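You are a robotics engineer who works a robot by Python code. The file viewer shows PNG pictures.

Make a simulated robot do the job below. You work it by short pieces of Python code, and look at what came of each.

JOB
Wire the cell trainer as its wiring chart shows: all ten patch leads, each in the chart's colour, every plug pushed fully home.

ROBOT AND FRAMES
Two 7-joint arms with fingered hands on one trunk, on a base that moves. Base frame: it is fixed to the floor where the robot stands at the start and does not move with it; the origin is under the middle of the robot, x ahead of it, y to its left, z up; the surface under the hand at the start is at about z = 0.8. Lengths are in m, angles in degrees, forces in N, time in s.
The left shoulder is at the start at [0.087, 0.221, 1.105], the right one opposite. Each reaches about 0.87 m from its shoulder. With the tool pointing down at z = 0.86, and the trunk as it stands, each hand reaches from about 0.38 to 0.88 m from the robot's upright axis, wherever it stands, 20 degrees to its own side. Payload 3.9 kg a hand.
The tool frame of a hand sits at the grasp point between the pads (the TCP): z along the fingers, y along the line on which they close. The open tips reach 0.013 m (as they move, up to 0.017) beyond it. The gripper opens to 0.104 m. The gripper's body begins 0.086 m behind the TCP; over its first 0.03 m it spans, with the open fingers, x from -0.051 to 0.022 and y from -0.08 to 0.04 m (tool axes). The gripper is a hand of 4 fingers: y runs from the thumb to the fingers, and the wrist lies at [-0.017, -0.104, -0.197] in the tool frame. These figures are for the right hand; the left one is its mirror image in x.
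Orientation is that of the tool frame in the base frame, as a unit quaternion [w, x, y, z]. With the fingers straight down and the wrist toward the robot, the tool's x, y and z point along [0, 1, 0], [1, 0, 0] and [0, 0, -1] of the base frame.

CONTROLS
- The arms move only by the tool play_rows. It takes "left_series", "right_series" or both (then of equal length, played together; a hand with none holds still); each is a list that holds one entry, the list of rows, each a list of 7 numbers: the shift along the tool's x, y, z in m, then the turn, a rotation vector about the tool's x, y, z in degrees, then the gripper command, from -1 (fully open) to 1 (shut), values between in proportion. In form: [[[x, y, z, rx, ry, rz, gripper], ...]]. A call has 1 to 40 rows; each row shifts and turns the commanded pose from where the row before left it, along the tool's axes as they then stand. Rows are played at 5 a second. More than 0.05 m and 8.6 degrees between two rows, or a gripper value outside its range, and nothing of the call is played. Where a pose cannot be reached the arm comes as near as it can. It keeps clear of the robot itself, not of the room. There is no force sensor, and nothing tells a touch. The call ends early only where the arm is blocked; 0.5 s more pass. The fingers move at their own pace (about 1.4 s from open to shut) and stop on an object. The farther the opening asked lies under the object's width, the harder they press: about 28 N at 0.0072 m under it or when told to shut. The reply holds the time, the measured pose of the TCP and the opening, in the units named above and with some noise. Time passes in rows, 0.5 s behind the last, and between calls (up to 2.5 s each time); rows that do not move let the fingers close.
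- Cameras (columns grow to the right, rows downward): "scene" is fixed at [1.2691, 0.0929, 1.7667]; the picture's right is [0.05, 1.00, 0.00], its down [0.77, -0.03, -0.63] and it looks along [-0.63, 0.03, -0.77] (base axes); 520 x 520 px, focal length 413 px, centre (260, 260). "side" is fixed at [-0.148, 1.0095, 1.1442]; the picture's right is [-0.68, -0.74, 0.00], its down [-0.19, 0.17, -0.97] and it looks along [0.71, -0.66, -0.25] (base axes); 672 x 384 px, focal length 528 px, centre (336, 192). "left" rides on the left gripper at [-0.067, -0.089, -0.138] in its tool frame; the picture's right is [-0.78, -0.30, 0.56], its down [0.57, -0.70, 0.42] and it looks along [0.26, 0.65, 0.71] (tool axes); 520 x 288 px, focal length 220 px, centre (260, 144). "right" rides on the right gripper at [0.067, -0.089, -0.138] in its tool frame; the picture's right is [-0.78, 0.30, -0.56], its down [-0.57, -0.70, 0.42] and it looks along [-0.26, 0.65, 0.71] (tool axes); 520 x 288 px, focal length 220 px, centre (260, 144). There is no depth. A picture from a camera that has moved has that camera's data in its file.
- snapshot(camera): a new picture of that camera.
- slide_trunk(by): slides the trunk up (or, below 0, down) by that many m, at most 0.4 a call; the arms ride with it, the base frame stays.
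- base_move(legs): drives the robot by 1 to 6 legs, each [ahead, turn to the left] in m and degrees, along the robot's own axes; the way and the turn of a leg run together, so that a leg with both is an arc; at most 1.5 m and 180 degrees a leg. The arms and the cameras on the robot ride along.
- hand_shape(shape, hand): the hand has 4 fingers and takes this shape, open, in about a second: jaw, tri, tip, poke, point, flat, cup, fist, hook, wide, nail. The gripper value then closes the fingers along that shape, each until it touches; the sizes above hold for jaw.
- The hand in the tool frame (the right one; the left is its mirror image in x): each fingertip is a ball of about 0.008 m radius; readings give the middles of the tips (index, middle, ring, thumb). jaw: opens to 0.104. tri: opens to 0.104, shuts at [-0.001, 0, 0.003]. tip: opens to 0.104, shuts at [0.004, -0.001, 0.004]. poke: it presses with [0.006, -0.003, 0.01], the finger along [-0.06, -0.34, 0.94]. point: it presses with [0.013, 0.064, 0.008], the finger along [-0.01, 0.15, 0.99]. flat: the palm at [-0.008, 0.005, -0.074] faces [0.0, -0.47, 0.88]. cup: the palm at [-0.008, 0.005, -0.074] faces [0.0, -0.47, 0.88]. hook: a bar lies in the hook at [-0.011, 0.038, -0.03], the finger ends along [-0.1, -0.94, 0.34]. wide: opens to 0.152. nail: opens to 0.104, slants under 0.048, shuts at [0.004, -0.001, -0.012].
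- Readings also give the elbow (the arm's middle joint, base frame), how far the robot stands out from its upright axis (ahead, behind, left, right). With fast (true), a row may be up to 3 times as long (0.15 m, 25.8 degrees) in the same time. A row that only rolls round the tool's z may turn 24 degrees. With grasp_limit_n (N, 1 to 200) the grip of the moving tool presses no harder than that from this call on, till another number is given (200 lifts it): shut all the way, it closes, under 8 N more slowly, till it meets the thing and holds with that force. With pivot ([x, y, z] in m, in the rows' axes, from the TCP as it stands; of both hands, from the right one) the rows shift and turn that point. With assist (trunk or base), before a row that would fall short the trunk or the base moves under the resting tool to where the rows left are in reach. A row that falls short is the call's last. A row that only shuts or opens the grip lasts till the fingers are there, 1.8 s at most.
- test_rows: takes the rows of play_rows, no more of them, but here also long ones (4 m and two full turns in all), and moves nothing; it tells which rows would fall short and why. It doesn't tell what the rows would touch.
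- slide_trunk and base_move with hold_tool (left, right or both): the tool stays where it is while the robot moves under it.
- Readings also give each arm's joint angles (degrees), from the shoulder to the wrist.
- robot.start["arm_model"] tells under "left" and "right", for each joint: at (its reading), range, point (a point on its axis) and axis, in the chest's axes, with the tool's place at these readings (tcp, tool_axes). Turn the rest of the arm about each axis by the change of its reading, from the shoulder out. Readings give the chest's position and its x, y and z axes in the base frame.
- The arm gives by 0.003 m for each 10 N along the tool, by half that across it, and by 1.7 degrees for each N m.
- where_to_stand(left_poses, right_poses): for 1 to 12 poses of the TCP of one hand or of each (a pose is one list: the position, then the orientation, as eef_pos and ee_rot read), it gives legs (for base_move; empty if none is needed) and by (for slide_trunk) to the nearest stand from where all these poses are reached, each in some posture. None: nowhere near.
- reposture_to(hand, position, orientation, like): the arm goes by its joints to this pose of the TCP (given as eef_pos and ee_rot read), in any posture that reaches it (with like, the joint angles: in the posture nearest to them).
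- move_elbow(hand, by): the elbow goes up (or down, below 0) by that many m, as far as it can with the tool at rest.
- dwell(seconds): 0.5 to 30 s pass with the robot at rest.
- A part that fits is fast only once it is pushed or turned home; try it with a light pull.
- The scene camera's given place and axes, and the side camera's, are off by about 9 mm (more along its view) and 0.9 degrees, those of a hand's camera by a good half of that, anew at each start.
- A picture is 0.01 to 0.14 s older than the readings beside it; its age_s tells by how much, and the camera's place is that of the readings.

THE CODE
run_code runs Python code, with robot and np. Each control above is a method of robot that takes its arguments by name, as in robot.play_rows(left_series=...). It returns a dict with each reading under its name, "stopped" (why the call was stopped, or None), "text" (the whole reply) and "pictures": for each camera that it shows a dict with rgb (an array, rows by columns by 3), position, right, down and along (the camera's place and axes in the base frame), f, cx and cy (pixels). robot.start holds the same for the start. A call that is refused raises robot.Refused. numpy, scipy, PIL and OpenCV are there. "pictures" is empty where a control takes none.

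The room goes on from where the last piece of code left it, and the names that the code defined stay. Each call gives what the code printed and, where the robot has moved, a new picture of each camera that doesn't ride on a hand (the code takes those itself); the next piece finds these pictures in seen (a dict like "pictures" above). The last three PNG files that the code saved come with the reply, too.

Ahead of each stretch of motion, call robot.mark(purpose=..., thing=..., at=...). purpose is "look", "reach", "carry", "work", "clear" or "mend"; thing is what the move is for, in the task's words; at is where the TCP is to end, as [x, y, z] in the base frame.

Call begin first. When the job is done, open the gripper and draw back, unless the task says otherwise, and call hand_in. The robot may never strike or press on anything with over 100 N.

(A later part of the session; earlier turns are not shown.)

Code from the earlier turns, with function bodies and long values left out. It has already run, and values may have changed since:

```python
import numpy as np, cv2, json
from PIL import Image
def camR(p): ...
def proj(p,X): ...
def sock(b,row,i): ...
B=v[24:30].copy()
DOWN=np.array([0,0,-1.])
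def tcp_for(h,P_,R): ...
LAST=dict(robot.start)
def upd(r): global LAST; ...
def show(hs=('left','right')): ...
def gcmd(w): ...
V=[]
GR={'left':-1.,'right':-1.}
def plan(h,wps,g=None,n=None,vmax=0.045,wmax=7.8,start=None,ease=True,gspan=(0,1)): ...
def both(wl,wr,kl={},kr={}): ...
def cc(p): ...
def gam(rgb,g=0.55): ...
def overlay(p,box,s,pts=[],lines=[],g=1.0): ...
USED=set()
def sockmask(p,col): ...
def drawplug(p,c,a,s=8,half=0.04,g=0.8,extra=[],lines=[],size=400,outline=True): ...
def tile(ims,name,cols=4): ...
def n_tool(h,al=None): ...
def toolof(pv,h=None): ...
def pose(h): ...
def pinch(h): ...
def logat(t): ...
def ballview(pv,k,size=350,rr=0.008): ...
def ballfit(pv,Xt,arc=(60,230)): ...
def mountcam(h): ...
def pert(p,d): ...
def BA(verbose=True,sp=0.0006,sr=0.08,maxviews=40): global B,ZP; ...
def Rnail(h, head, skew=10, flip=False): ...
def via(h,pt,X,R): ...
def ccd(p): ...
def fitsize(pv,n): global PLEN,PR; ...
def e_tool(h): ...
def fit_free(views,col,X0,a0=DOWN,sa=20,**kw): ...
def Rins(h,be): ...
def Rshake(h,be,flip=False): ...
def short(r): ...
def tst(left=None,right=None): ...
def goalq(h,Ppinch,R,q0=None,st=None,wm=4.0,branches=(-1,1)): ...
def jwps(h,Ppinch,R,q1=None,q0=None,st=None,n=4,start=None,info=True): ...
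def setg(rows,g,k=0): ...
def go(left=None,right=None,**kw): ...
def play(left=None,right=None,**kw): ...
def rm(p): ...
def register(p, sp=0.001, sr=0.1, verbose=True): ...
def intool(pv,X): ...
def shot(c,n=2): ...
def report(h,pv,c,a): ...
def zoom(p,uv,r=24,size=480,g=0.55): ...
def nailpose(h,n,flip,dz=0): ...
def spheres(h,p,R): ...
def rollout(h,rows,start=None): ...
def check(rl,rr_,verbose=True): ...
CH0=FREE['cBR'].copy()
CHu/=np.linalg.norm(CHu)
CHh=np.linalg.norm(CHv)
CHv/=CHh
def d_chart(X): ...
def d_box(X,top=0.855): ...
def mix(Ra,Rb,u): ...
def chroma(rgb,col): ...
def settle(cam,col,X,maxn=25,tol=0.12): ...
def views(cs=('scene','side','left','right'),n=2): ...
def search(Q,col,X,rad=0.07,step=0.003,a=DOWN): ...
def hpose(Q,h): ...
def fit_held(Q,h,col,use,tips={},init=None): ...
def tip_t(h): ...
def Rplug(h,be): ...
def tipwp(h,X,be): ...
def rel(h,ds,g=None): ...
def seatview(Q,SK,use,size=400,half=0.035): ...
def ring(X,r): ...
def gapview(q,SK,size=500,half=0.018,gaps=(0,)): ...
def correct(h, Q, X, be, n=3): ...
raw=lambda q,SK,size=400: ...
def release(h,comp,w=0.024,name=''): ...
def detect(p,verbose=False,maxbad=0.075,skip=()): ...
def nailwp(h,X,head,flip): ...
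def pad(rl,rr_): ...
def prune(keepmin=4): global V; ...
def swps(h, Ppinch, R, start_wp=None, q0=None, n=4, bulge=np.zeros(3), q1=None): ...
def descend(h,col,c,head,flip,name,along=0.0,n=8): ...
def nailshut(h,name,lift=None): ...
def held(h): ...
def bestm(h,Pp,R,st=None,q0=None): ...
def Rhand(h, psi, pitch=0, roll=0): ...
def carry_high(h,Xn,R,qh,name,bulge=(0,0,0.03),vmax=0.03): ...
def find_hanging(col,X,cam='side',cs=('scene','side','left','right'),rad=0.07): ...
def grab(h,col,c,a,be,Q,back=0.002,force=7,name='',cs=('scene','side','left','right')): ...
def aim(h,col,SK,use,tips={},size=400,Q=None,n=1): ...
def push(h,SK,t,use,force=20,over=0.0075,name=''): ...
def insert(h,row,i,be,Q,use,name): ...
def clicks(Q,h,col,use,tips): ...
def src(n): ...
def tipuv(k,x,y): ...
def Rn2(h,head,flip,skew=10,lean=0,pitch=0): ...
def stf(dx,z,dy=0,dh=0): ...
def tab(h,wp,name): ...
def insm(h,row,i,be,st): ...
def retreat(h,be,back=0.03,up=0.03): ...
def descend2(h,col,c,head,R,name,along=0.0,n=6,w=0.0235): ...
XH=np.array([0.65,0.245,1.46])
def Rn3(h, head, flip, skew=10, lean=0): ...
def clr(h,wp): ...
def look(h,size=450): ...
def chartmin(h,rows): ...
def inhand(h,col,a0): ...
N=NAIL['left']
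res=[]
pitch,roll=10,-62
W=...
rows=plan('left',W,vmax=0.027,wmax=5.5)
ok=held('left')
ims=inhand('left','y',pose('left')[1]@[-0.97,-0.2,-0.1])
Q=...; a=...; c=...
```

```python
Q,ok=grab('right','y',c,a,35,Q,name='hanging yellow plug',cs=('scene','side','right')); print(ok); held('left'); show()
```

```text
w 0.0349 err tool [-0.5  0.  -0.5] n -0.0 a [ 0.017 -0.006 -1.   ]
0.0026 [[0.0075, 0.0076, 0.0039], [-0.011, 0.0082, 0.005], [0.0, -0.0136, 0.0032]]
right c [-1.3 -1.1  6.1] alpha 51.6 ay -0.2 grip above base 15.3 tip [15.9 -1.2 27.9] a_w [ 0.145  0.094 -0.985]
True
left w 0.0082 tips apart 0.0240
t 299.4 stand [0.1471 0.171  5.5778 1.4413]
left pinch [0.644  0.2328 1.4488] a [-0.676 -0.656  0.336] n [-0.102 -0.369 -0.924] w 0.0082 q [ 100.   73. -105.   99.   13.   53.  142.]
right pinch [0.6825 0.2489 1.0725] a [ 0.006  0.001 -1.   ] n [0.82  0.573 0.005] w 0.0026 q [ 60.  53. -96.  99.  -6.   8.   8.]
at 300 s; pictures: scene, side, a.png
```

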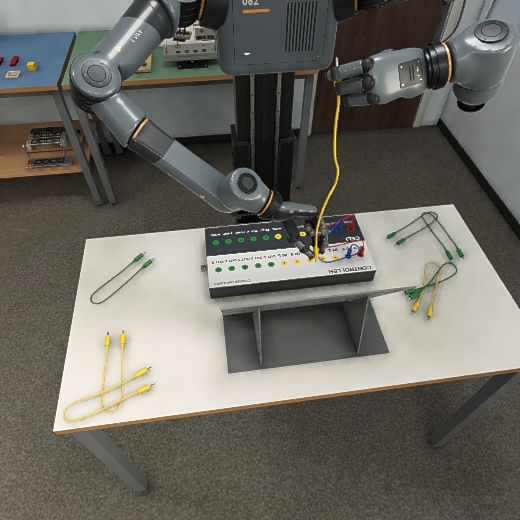

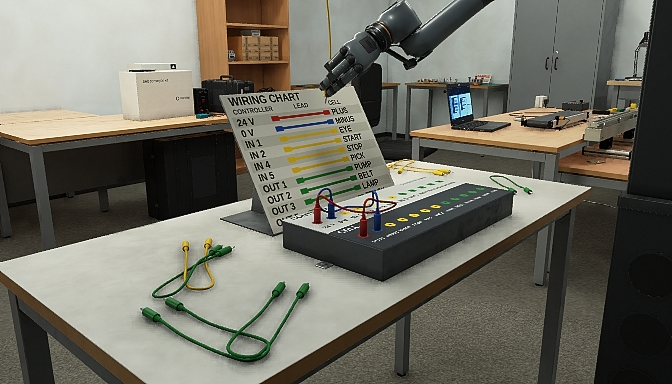

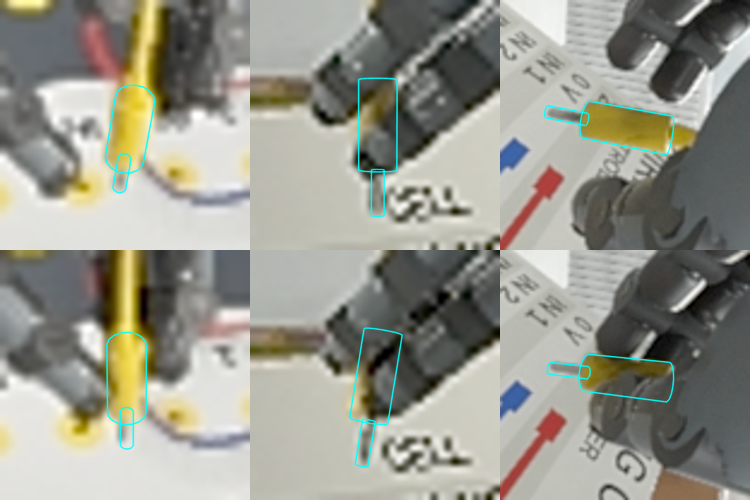

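```python
Cp=cc(V[[i for i,p in enumerate(V) if p['cam']=='scene' and p['t']==271.0][0]])
tile([overlay(Cp,(270,205,380,285),9,pts=[sock(B,r_,i) for r_ in (0,1) for i in range(2,7)])],'a.png')
XB=np.array([0.605,0.225,1.29]); XL=np.array([0.645,0.275,1.02])
Rr=Rins('left',-20); R0=pose('left')[1]
goal=via('left',N,XL,Rr); Wj=jwps('left',*goal,q1=goalq('left',*goal,q0=np.array([14,35,-36,81,-84,43,42.]))[1],n=4)
Ps=[[0.66,0.35,1.37],[0.665,0.40,1.24],[0.66,0.36,1.10]]
wl=[via('left',N,P_,w[1]) for P_,w in zip(Ps,Wj)]+[goal]
wr=[(np.array([0.63,0.215,1.14]),Rins('right',32)),(XB,Rins('right',25))]
rl,rr_=both(wl,wr,dict(vmax=0.035,wmax=7.5),dict(vmax=0.03)); check(rl,rr_); print(np.round(check(rl,rr_,False)[2],2)); print(tst(rl,rr_))
```

```text
left goal q [ 12.  38. -36.  87. -85.  42.  45.] via [[0.63, 0.21, 1.31], [0.63, 0.19, 1.2], [0.65, 0.2, 1.11]] clear [0.29 0.19 0.12]
rows 18 hand-hand min 0.081 env min 0.076 tcp dist 0.183..0.365 end 0.286
[0.36 0.34 0.32 0.29 0.27 0.25 0.23 0.21 0.2  0.19 0.18 0.19 0.2  0.22 0.24 0.26 0.28 0.29]
ok
at 300 s; pictures: scene, side, a.png
```

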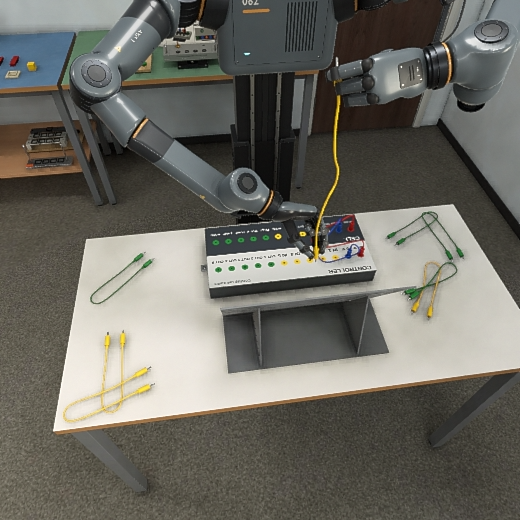

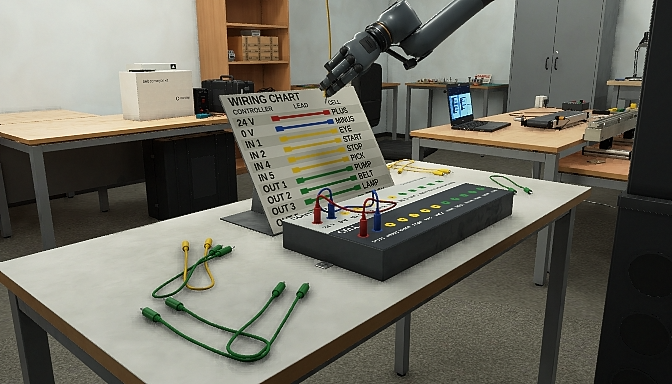

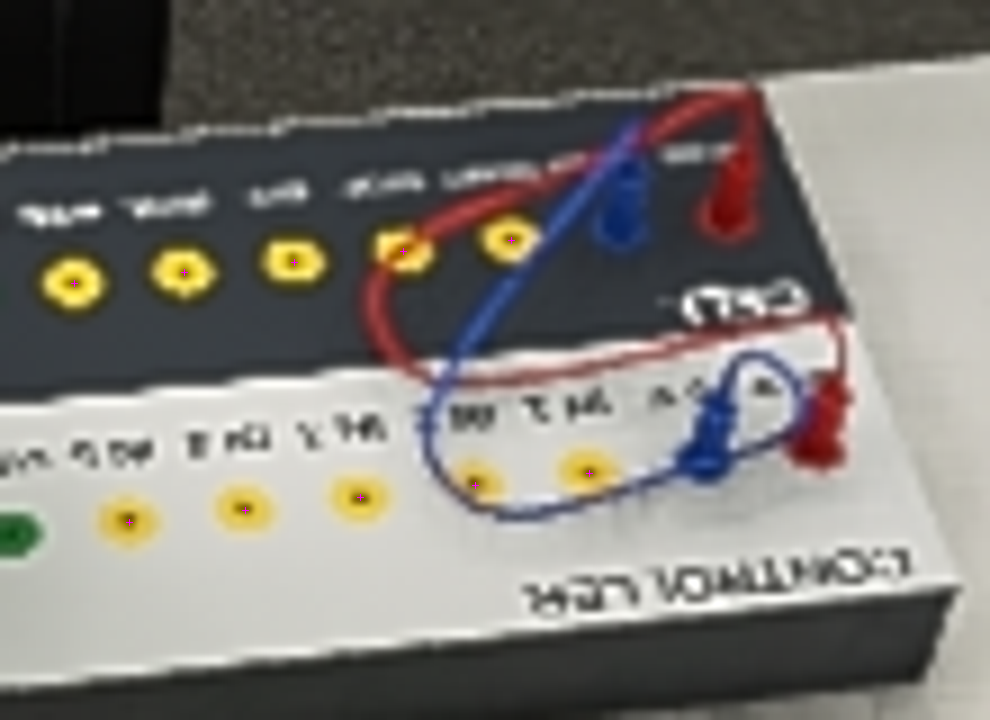

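```python
robot.mark(purpose='carry',thing='yellow lead: lower the nail-held end to grip it anew',at=tcp_for('left',*goal).tolist())
r=go(rl,rr_); held('left'); show()
Q=views(n=1); Image.fromarray(np.hstack([gam(Q['left']['rgb'],0.7),gam(Q['right']['rgb'],0.7)])).resize((1560,432),Image.BICUBIC).save('a.png')
```

```text
left w 0.0081 tips apart 0.0240
t 303.7 stand [0.1449 0.1725 5.5778 1.444 ]
left pinch [0.6582 0.2677 1.0121] a [-0.002  0.009 -1.   ] n [ 0.94  -0.341 -0.005] w 0.0081 q [ 42.  58. -86.  96. -16.  11.   5.]
right pinch [0.6029 0.2246 1.2912] a [ 0.002  0.001 -1.   ] n [0.907 0.422 0.003] w 0.0028 q [ 101.   80. -115.  141.   10.  -11.   20.]
at 304 s; pictures: scene, side, a.png
```

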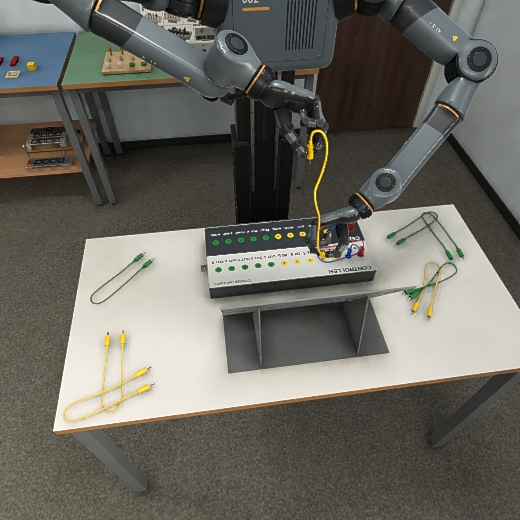

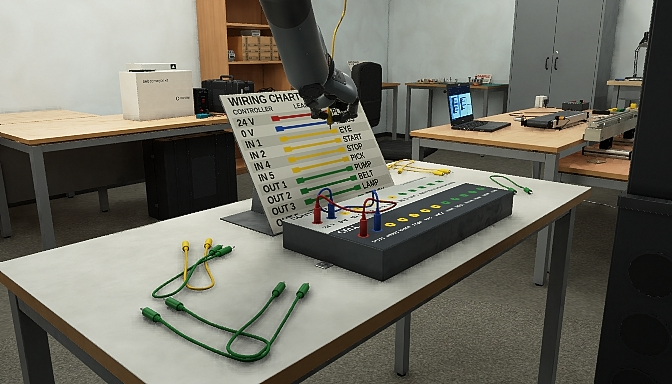

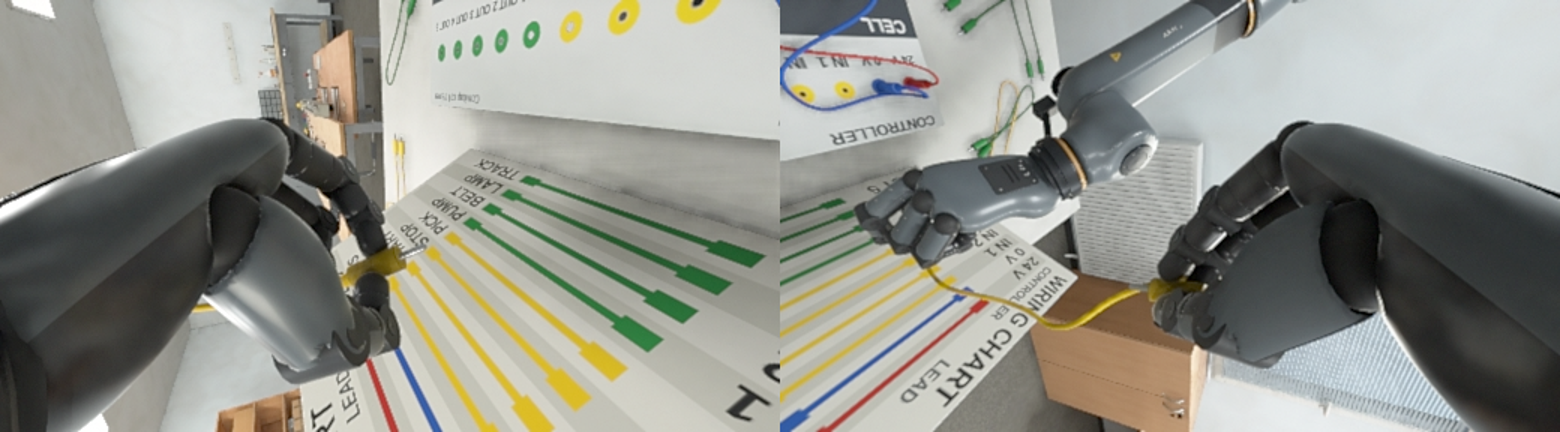

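```python
def letgo(h,Xpre,be,name):
    W=[(np.asarray(Xpre,float),Rins(h,be))]
    rows=[[0,0,0,0,0,0,gcmd(0.04)]]; rows+=setg(plan(h,W,vmax=0.03),gcmd(0.04)); check(*((rows,None) if h=='left' else (None,rows)))
    robot.mark(purpose='reach',thing=name,at=tcp_for(h,*W[-1]).tolist())
    r=go(**{h:rows}); upd(robot.hand_shape(shape='tri',hand=h)); GR[h]=-1
letgo('left',[0.55,0.29,1.0],-20,'hanging yellow plug')
Q,c,a,ims=find_hanging('y',pinch('right')+[0.025,0.025,-0.30]); tile(ims,'a.png')
```

```text
rows 7 hand-hand min 0.144 env min 0.077 tcp dist 0.288..0.304 end 0.304
settled after 4
score 2.16 [0.6262 0.263  0.9805] [-0.0513  0.0104 -0.9986]
at 308 s; pictures: scene, side, a.png
```

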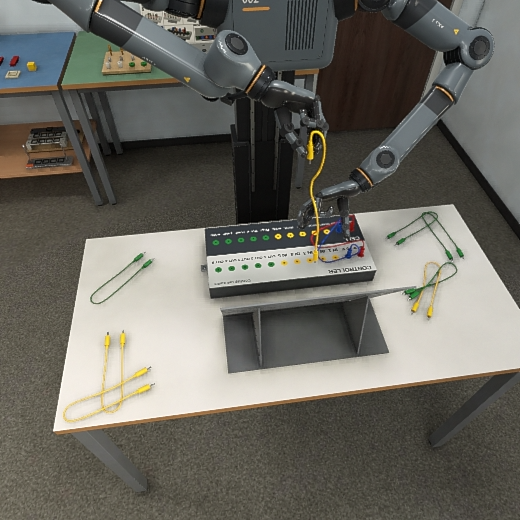

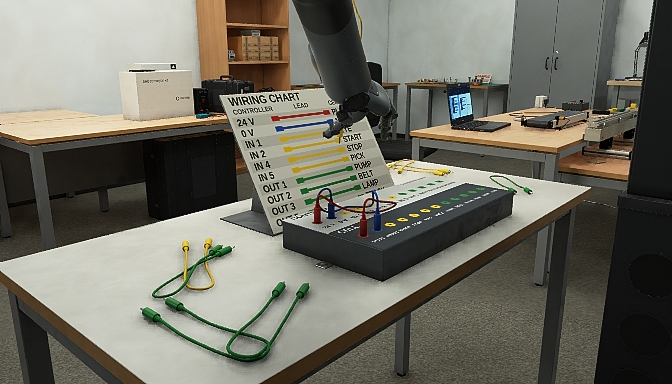

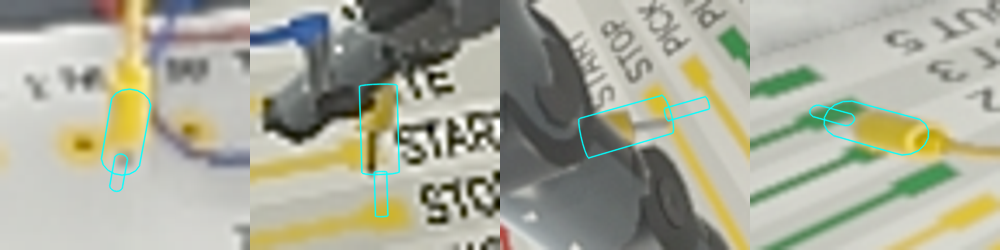

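```python
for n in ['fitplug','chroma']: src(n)
def rect(p,res=0.001):
    u,w=np.meshgrid(np.arange(0,0.422,res),np.arange(0,CHh,res)); X=CH0+u[...,None]*CHu+w[...,None]*CHv
    uv=proj(p,X.reshape(-1,3)).reshape(*u.shape,2)-0.5
    return cv2.remap(np.ascontiguousarray(p['rgb']).astype(np.uint8),uv[...,0].astype(np.float32),uv[...,1].astype(np.float32),cv2.INTER_CUBIC)
idx=lambda cam,t:[i for i,p in enumerate(V) if p['cam']==cam and abs(p['t']-t)<0.06][-1]
ps=[cc(V[idx('side',271.0)]),cc(V[idx('left',247.2)]),cc(V[idx('left',303.7)]),Q['left'],Q['right'],cc(V[idx('right',303.7)])]
tile([rect(p)[::-1,::-1].copy() for p in ps],'a.png',3)
```

```text
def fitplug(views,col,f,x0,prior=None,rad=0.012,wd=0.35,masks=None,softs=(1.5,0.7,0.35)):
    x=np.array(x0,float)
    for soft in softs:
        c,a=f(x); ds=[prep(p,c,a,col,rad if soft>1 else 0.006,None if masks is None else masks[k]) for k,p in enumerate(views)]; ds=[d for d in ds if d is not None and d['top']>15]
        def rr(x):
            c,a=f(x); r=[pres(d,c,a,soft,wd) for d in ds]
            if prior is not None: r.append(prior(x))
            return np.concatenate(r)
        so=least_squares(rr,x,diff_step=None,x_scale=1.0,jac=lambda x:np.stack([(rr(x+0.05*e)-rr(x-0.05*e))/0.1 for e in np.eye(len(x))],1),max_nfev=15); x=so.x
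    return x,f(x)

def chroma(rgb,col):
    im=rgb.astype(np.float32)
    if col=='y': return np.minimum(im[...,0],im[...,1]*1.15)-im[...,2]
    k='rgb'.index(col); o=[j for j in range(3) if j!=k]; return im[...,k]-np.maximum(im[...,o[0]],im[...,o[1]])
at 308 s; pictures: a.png
```

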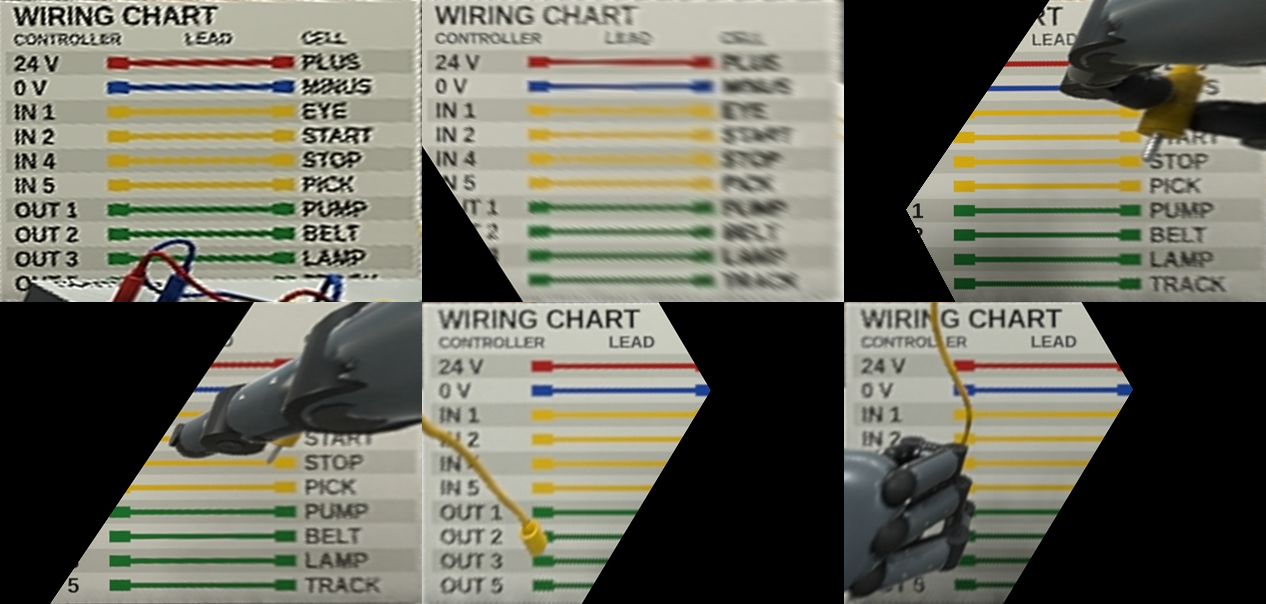

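```python
_sockmask0=sockmask if '_sockmask0' not in globals() else _sockmask0
CHn=np.cross(CHu,CHv); CROW='rbyyyygggg'
def sockmask(p,col):
    f0=_sockmask0(p,col)
    def f(pix):
        w=f0(pix); d=np.c_[(pix-[p['cx'],p['cy']])/p['f'],np.ones(len(pix))]@camR(p).T
        den=d@CHn; t=((CH0-p['position'])@CHn)/np.where(np.abs(den)<1e-6,1e-6,den); X=p['position']+d*t[:,None]-CH0
        x=421-(X@CHu)*1000; y=301-(X@CHv)*1000; m=1.5+1000*np.abs(t)/p['f']*0.9; mx=m+(3 if p['cam']=='side' else 1)
        if (p['position']-CH0)@CHn*np.sign(-CHn[0])>0:
          for k,cl in enumerate(CROW):
            if cl!=col: continue
            dy=np.abs(y-(63.3+24.45*k)); end=(np.abs(x-120)<11+mx)|(np.abs(x-285)<11+mx)
            w[(t>0)&(((dy<2.5+m)&(x>110)&(x<296))|((dy<6.5+m)&end))]=0
        return w
    return f
def refind(Q,col,X,rad=0.05):
    X0,s=search(list(Q.values()),col,X,rad=rad); c,a=fit_free(list(Q.values()),col,X0,wd=0.15,masks=[sockmask(q,col) for q in Q.values()]); print('score',round(s,2),X0,c,a)
    return c,a,[drawplug(x,c,a,half=0.04,g=0.6,size=300) for x in Q.values()]
c,a,ims=refind(Q,'y',pinch('right')+[0.025,0.025,-0.30]); tile(ims,'a.png')
```

```text
score 2.08 [0.6251 0.2593 0.9944] [0.6269 0.2624 0.9924] [ 0.0311  0.0545 -0.998 ]
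at 308 s; pictures: a.png
```

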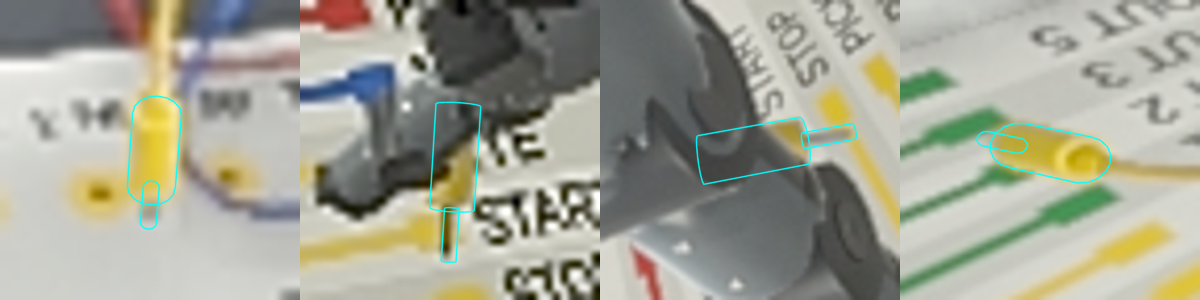

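```python
Q,ok=grab('left','y',c,a,-20,Q,name='hanging yellow plug'); print(ok); show()
```

```text
w 0.0365 err tool [-0.8  0.9  1.6] n 0.6 a [ 0.006  0.053 -0.999]
0.0022 [[-0.0075, 0.0051, 0.0042], [0.0112, 0.0063, 0.005], [-0.0004, -0.0151, 0.0032]]
left c [-0.5 -4.6  7.5] alpha 45.4 ay 1.2 grip above base 17.3 tip [-20.   -4.   27.3] a_w [ 0.075  0.009 -0.997]
True
t 312.8 stand [0.145  0.1727 5.5778 1.444 ]
left pinch [0.6278 0.2605 0.9965] a [ 0.028  0.049 -0.998] n [ 0.939 -0.343  0.009] w 0.0022 q [ 37.  58. -85. 100. -18.   5.   2.]
right pinch [0.6021 0.2243 1.2905] a [ 0.003  0.001 -1.   ] n [0.906 0.424 0.003] w 0.0028 q [ 101.   80. -115.  141.    9.  -11.   20.]
at 313 s; pictures: scene, side, a.png
```

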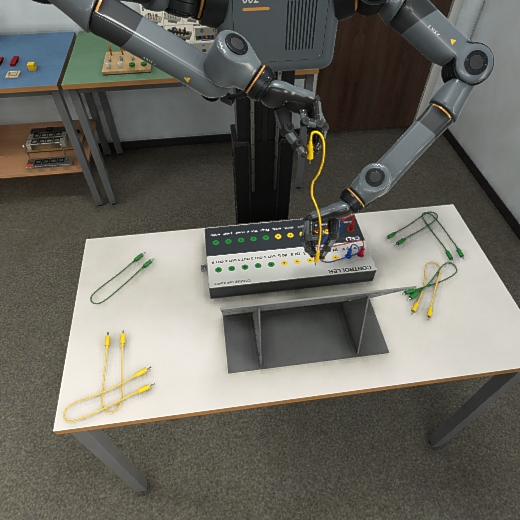

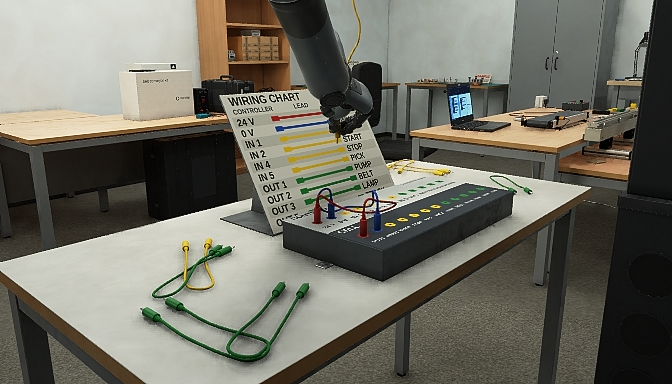

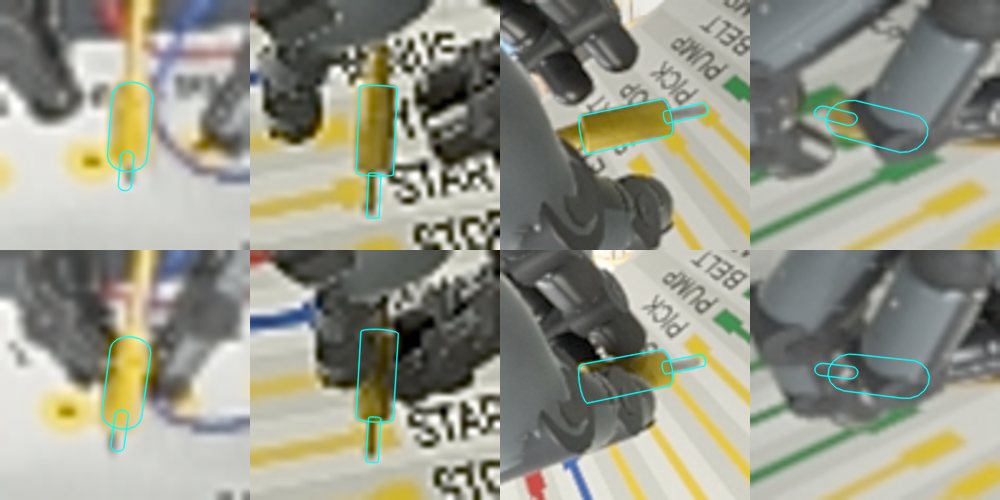

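```python
SK=sock(B,0,2); print(SK)
wl=[(np.array([0.55,0.40,1.01]),Rins('left',-20)),(np.array([0.435,0.50,1.03]),Rins('left',-18))]
wr=[tipwp('right',[0.565,0.30,1.12],30),tipwp('right',SK+[0.008,-0.005,0.10],35),tipwp('right',SK+[0.002,0,0.03],35),tipwp('right',SK+[0,0,0.006],35)]
rr_=plan('right',wr,vmax=0.028); rl=plan('left',wl,n=len(rr_)-4); rl,rr_=pad(rl,rr_); print(np.round(check(rl,rr_)[2],2)); print(tst(rl,rr_))
```

```text
[0.5206 0.3512 0.8551]
rows 18 hand-hand min 0.042 env min 0.018 tcp dist 0.150..0.285 end 0.223
[0.29 0.26 0.24 0.22 0.2  0.18 0.17 0.16 0.15 0.15 0.16 0.17 0.18 0.19 0.2  0.21 0.22 0.22]
ok
at 313 s; pictures: scene, side
```

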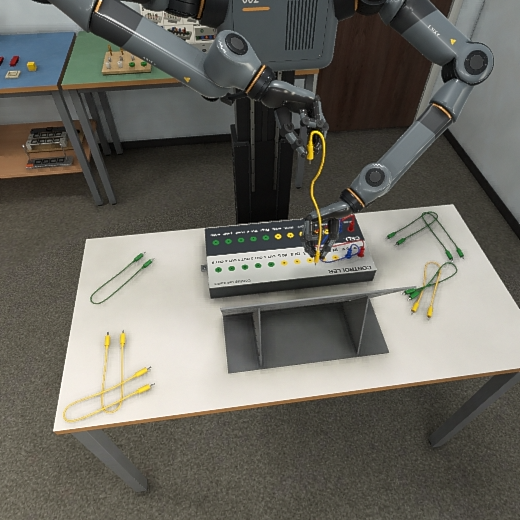

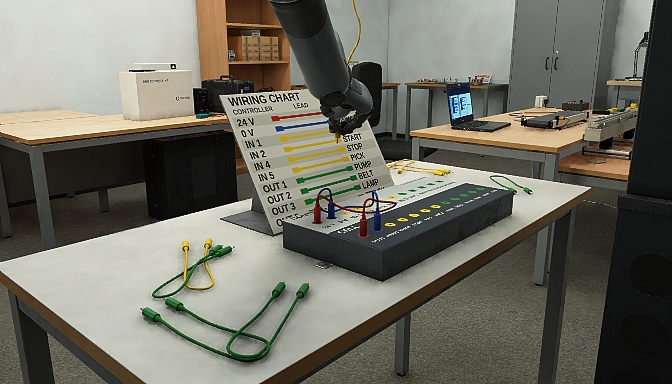

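```python
def wide(Q,name='b.png'): Image.fromarray(np.hstack([gam(Q['left']['rgb'],0.7),gam(Q['right']['rgb'],0.7)])).resize((1560,432),Image.BICUBIC).save(name)
robot.mark(purpose='carry',thing='yellow plug to IN 1',at=tcp_for('right',*wr[-1]).tolist())
r=go(rl,rr_); show()
Q,c,a,t=aim('right','y',SK,['right','left','side','scene'],size=350); wide(Q)
```

```text
t 316.8 stand [0.1473 0.17   5.5778 1.4432]
left pinch [0.4343 0.5012 1.0294] a [ 0.002 -0.003 -1.   ] n [ 0.949 -0.315  0.003] w 0.0023 q [-20. 101. -50. 118.  12.  36. -42.]
right pinch [0.5191 0.3548 0.8906] a [-0.14  -0.094 -0.986] n [ 0.807  0.567 -0.168] w 0.0026 q [  40.   23. -100.   79.  -17.   -5.   10.]
right c [-2.3 -0.7  6.7] alpha 51.0 ay -0.3 grip above base 15.3 tip [15.1 -0.8 28.3] a_w [-0.008 -0.008 -1.   ]
tip - socket [-0.2  3.   5.3] socks [3, 6]
at 317 s; pictures: scene, side, a.png, b.png
```

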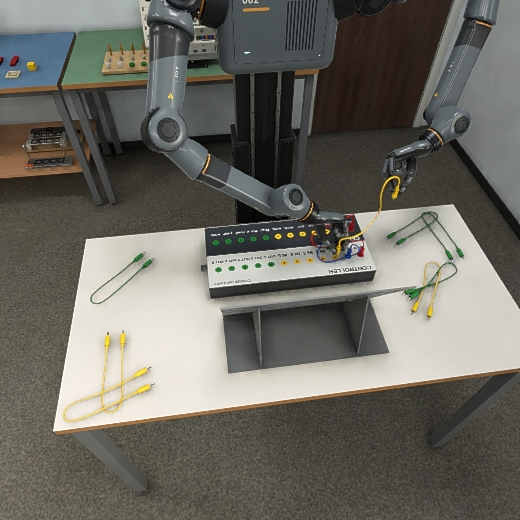

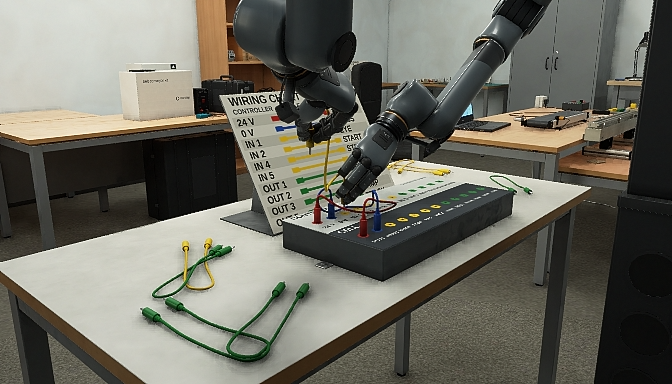

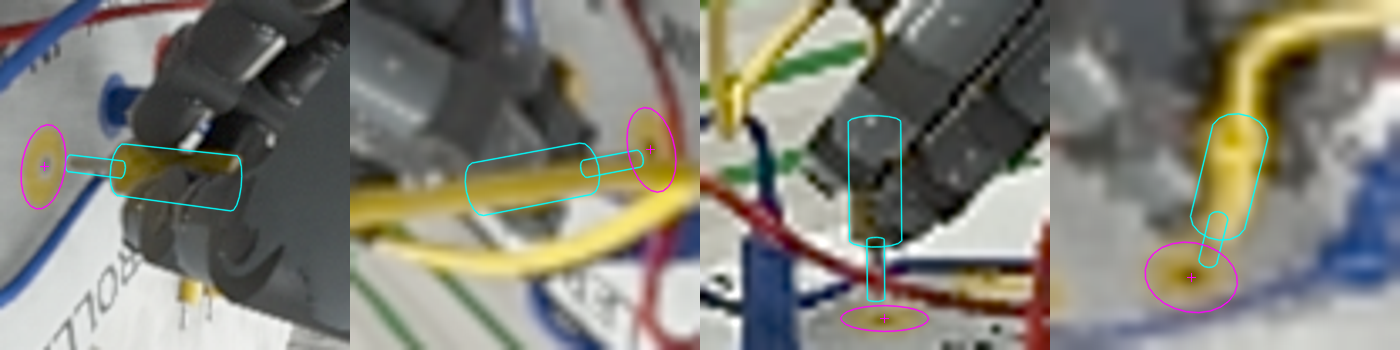

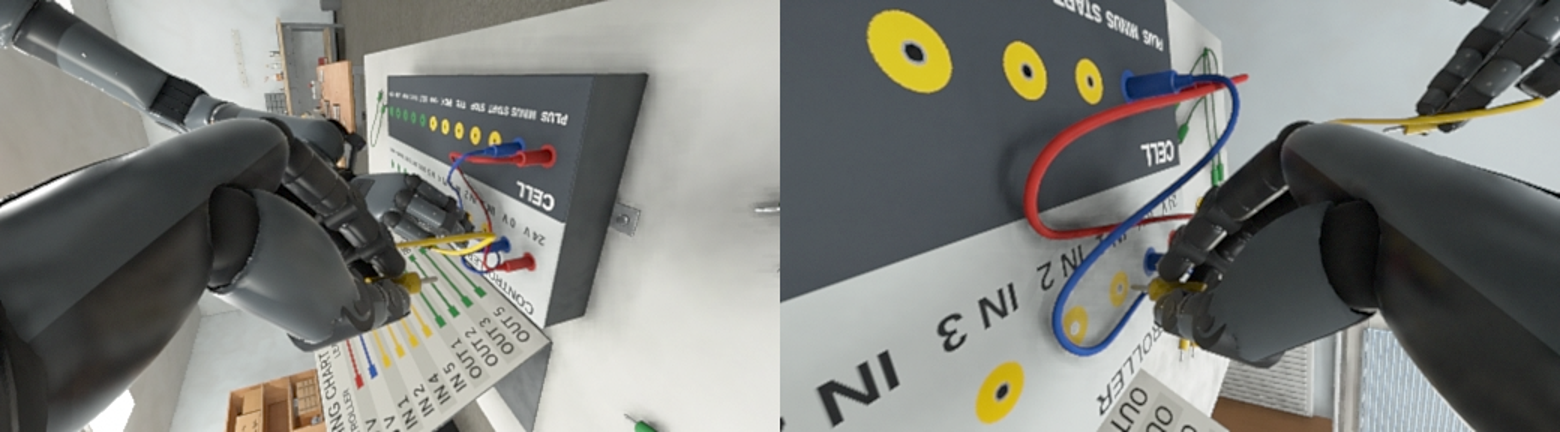

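```python
use=['right','side','scene']
Q,c,a,t=aim('right','y',SK,use,size=350,Q=Q)
Q,comp=insert('right',0,2,35,Q,use,'yellow plug into IN 1'); print(comp)
```

```text
right c [-2.1 -1.   6.1] alpha 51.9 ay -0.9 grip above base 15.0 tip [15.  -1.4 27.9] a_w [ 0.01  -0.009 -1.   ]
tip - socket [-0.   2.4  5.6] socks [3]
right c [-2.1 -0.8  6.3] alpha 52.1 ay -0.9 grip above base 15.1 tip [14.9 -1.3 28.2] a_w [ 0.005  0.001 -1.   ]
tip - socket [ 0.4 -0.7  4.5] socks [5]
finger shift 0.0
right c [-1.9 -1.2  5.6] alpha 51.6 ay -2.8 grip above base 14.7 tip [15.3 -2.6 27.4] a_w [ 0.018 -0.033 -0.999]
entered [-0.1 -1.4 -3.6]
[[0.007, 0.0042, 0.0033], [-0.0111, 0.0088, 0.0049], [-0.0011, -0.0124, 0.003]]
moved [ -0.7   0.4 -11.8] of 0.0165
0.004743292591054146
at 321 s; pictures: scene, side, b.png, a.png
```

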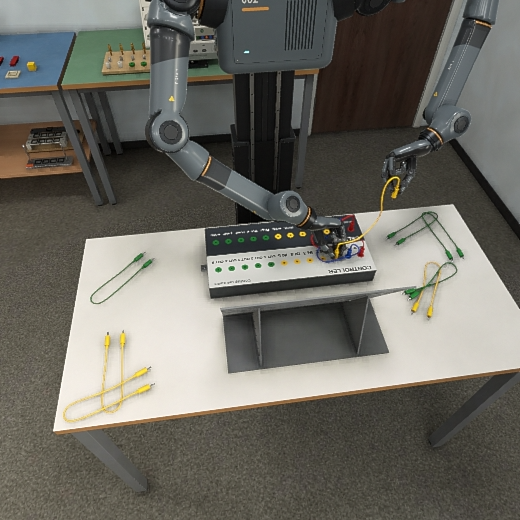

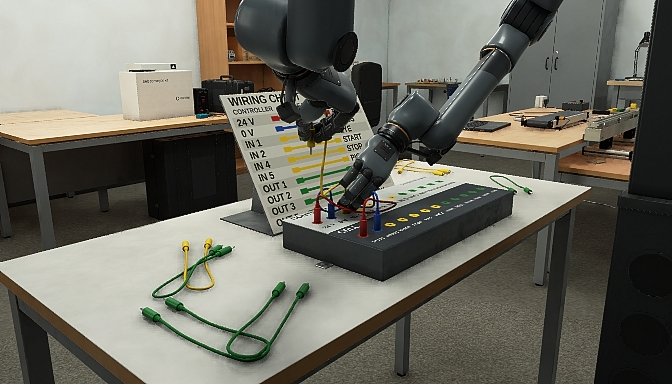

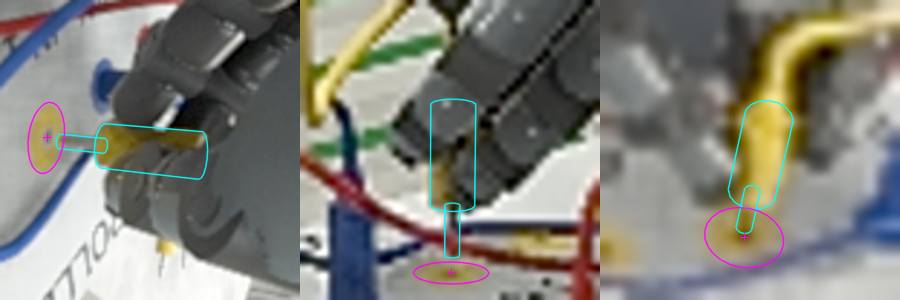

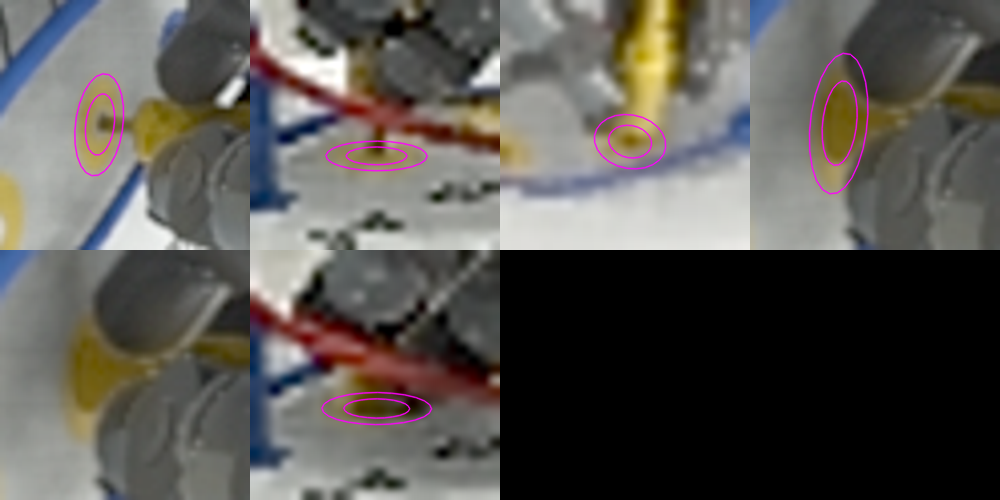

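```python
def done(h,row,i,comp,name,cs=None):
    release(h,comp,name=name); USED.add((row,i)); SK=sock(B,row,i)
    Q=views(cs or (h,'side'),n=3); tile([f(Q[k],SK,350) for k in Q for f in (gapview,raw)],'a.png',4); return Q
Q=done('right',0,2,comp,'yellow plug in IN 1')
```

```text
rose [ 1.8 -0.2  1.6] 0.027
at 323 s; pictures: scene, side, a.png
```

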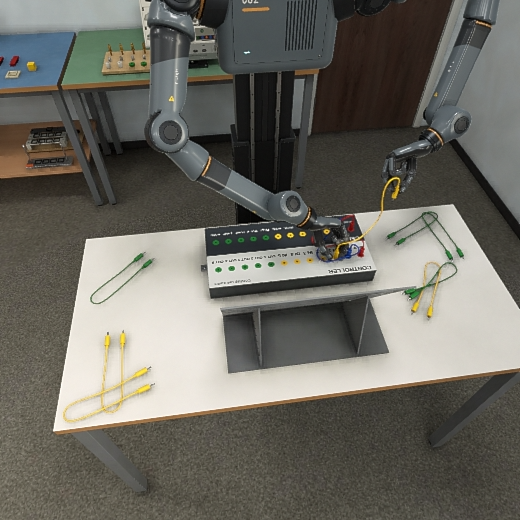

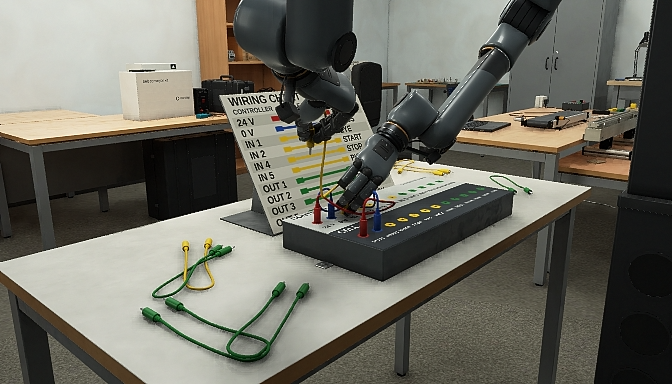

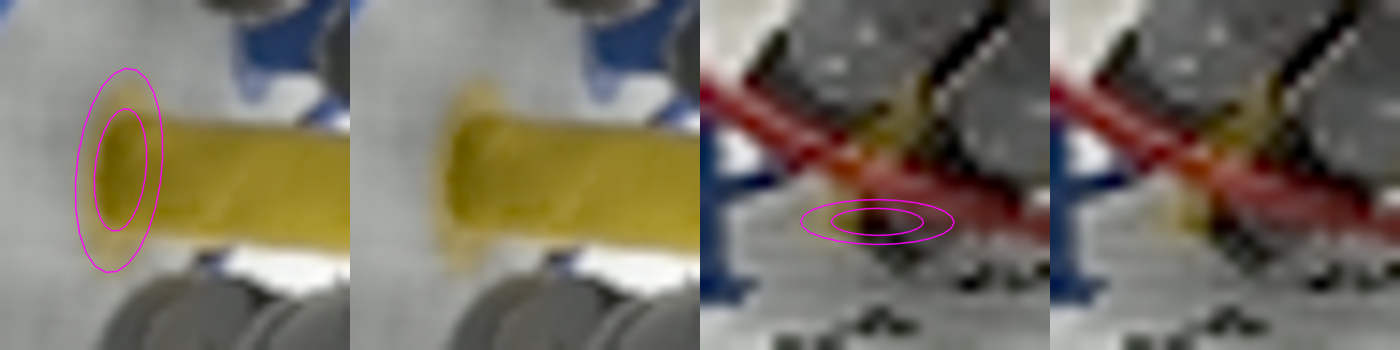

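```python
SK=sock(B,1,4); print(SK); BEL=0
wr=retreat('right',35)+[(np.array([0.51,0.21,1.03]),Rins('right',35)),(np.array([0.53,0.10,1.02]),Rins('right',45))]
wl=[tipwp('left',[0.405,0.39,0.97],-10),tipwp('left',SK+[-0.006,0.02,0.06],BEL),tipwp('left',SK+[-0.002,0.003,0.022],BEL),tipwp('left',SK+[0,0,0.006],BEL)]
rr_=plan('right',wr,vmax=0.032); rl=[[0,0,0,0,0,0,1.0]]*5+plan('left',wl,vmax=0.024); rl,rr_=pad(rl,rr_); hh,env,dd=check(rl,rr_)
robot.mark(purpose='carry',thing='yellow plug to EYE (right hand draws back)',at=tcp_for('left',*wl[-1]).tolist())
if hh>0.025:
    r=go(rl,rr_); show(); Q,c,a,t=aim('left','y',SK,['left','right','side','scene'],size=350); wide(Q)
```

```text
[0.4227 0.2657 0.8551]
rows 20 hand-hand min 0.080 env min 0.009 tcp dist 0.204..0.289 end 0.235
t 327.1 stand [0.1463 0.1706 5.5778 1.4448]
left pinch [0.4236 0.2612 0.8916] a [-0.057  0.027 -0.998] n [ 0.998 -0.    -0.057] w 0.0001 q [-32.  34. -49. 112.   9. -12. -72.]
right pinch [0.5317 0.1011 1.0194] a [-0.003 -0.002 -1.   ] n [ 0.709  0.706 -0.003] w 0.0246 q [ 22.  76. -76. 112. -29.  25.  -1.]
left c [-4.3 -5.4 13.9] alpha 49.0 ay -3.2 grip above base 25.4 tip [-22.5  -6.9  34.8] a_w [ 0.066  0.085 -0.994]
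tip - socket [ 4.8  4.5 -3.6] socks [9, 15]
at 327 s; pictures: scene, side, a.png, b.png
```

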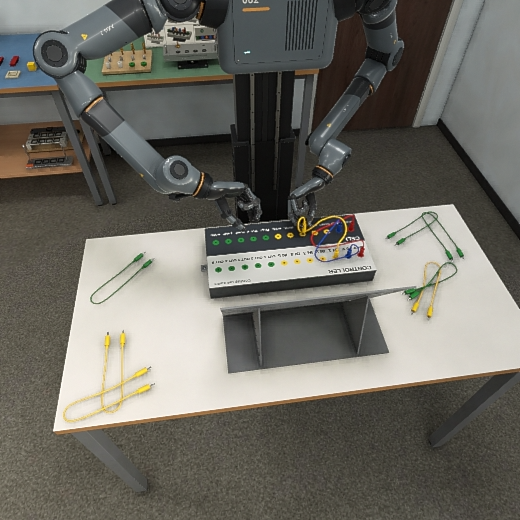

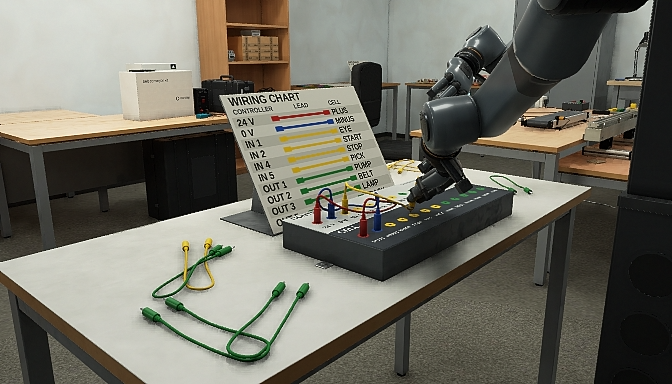

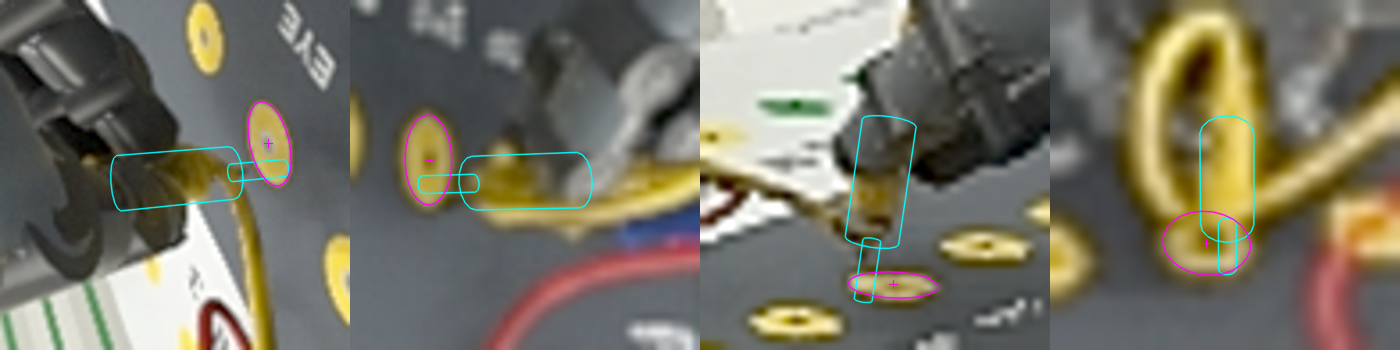

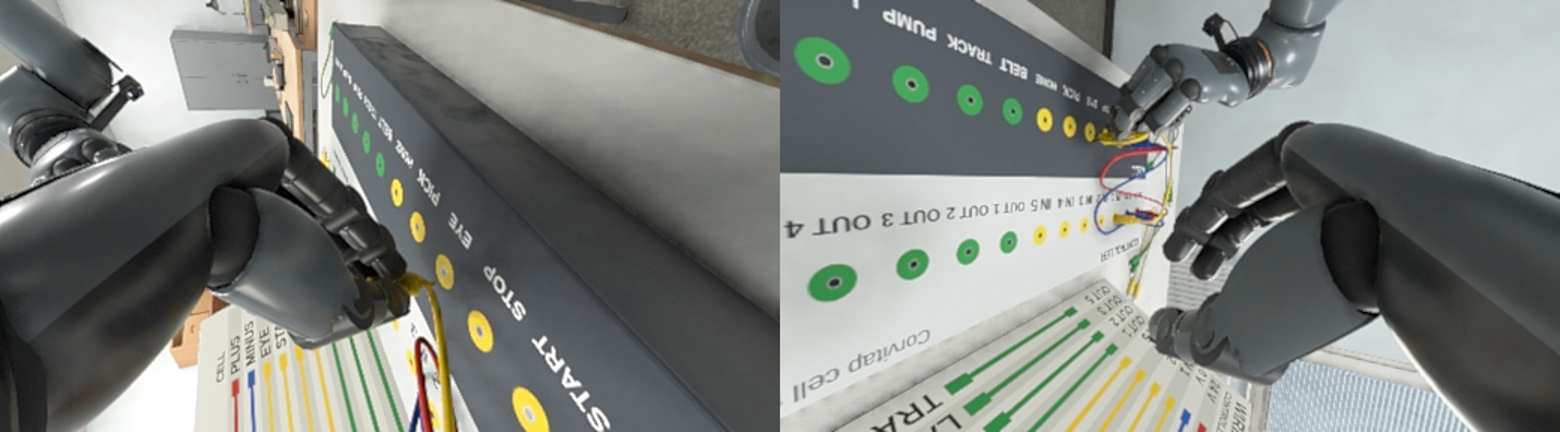

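```python
Q=views(n=4); X=SK+[0,0,0.025]
tile([drawplug(Q[k],X,DOWN,half=0.05,size=600,g=0.5,outline=False) for k in ('left','right','side','scene')],'a.png',2); print(LAST['left_fingertips'])
```

```text
[[-0.0067, 0.0029, 0.003], [0.0112, 0.0063, 0.005], [0.0302, -0.0037, -0.0642], [-0.0004, -0.0153, 0.0029]]
at 327 s; pictures: a.png
```

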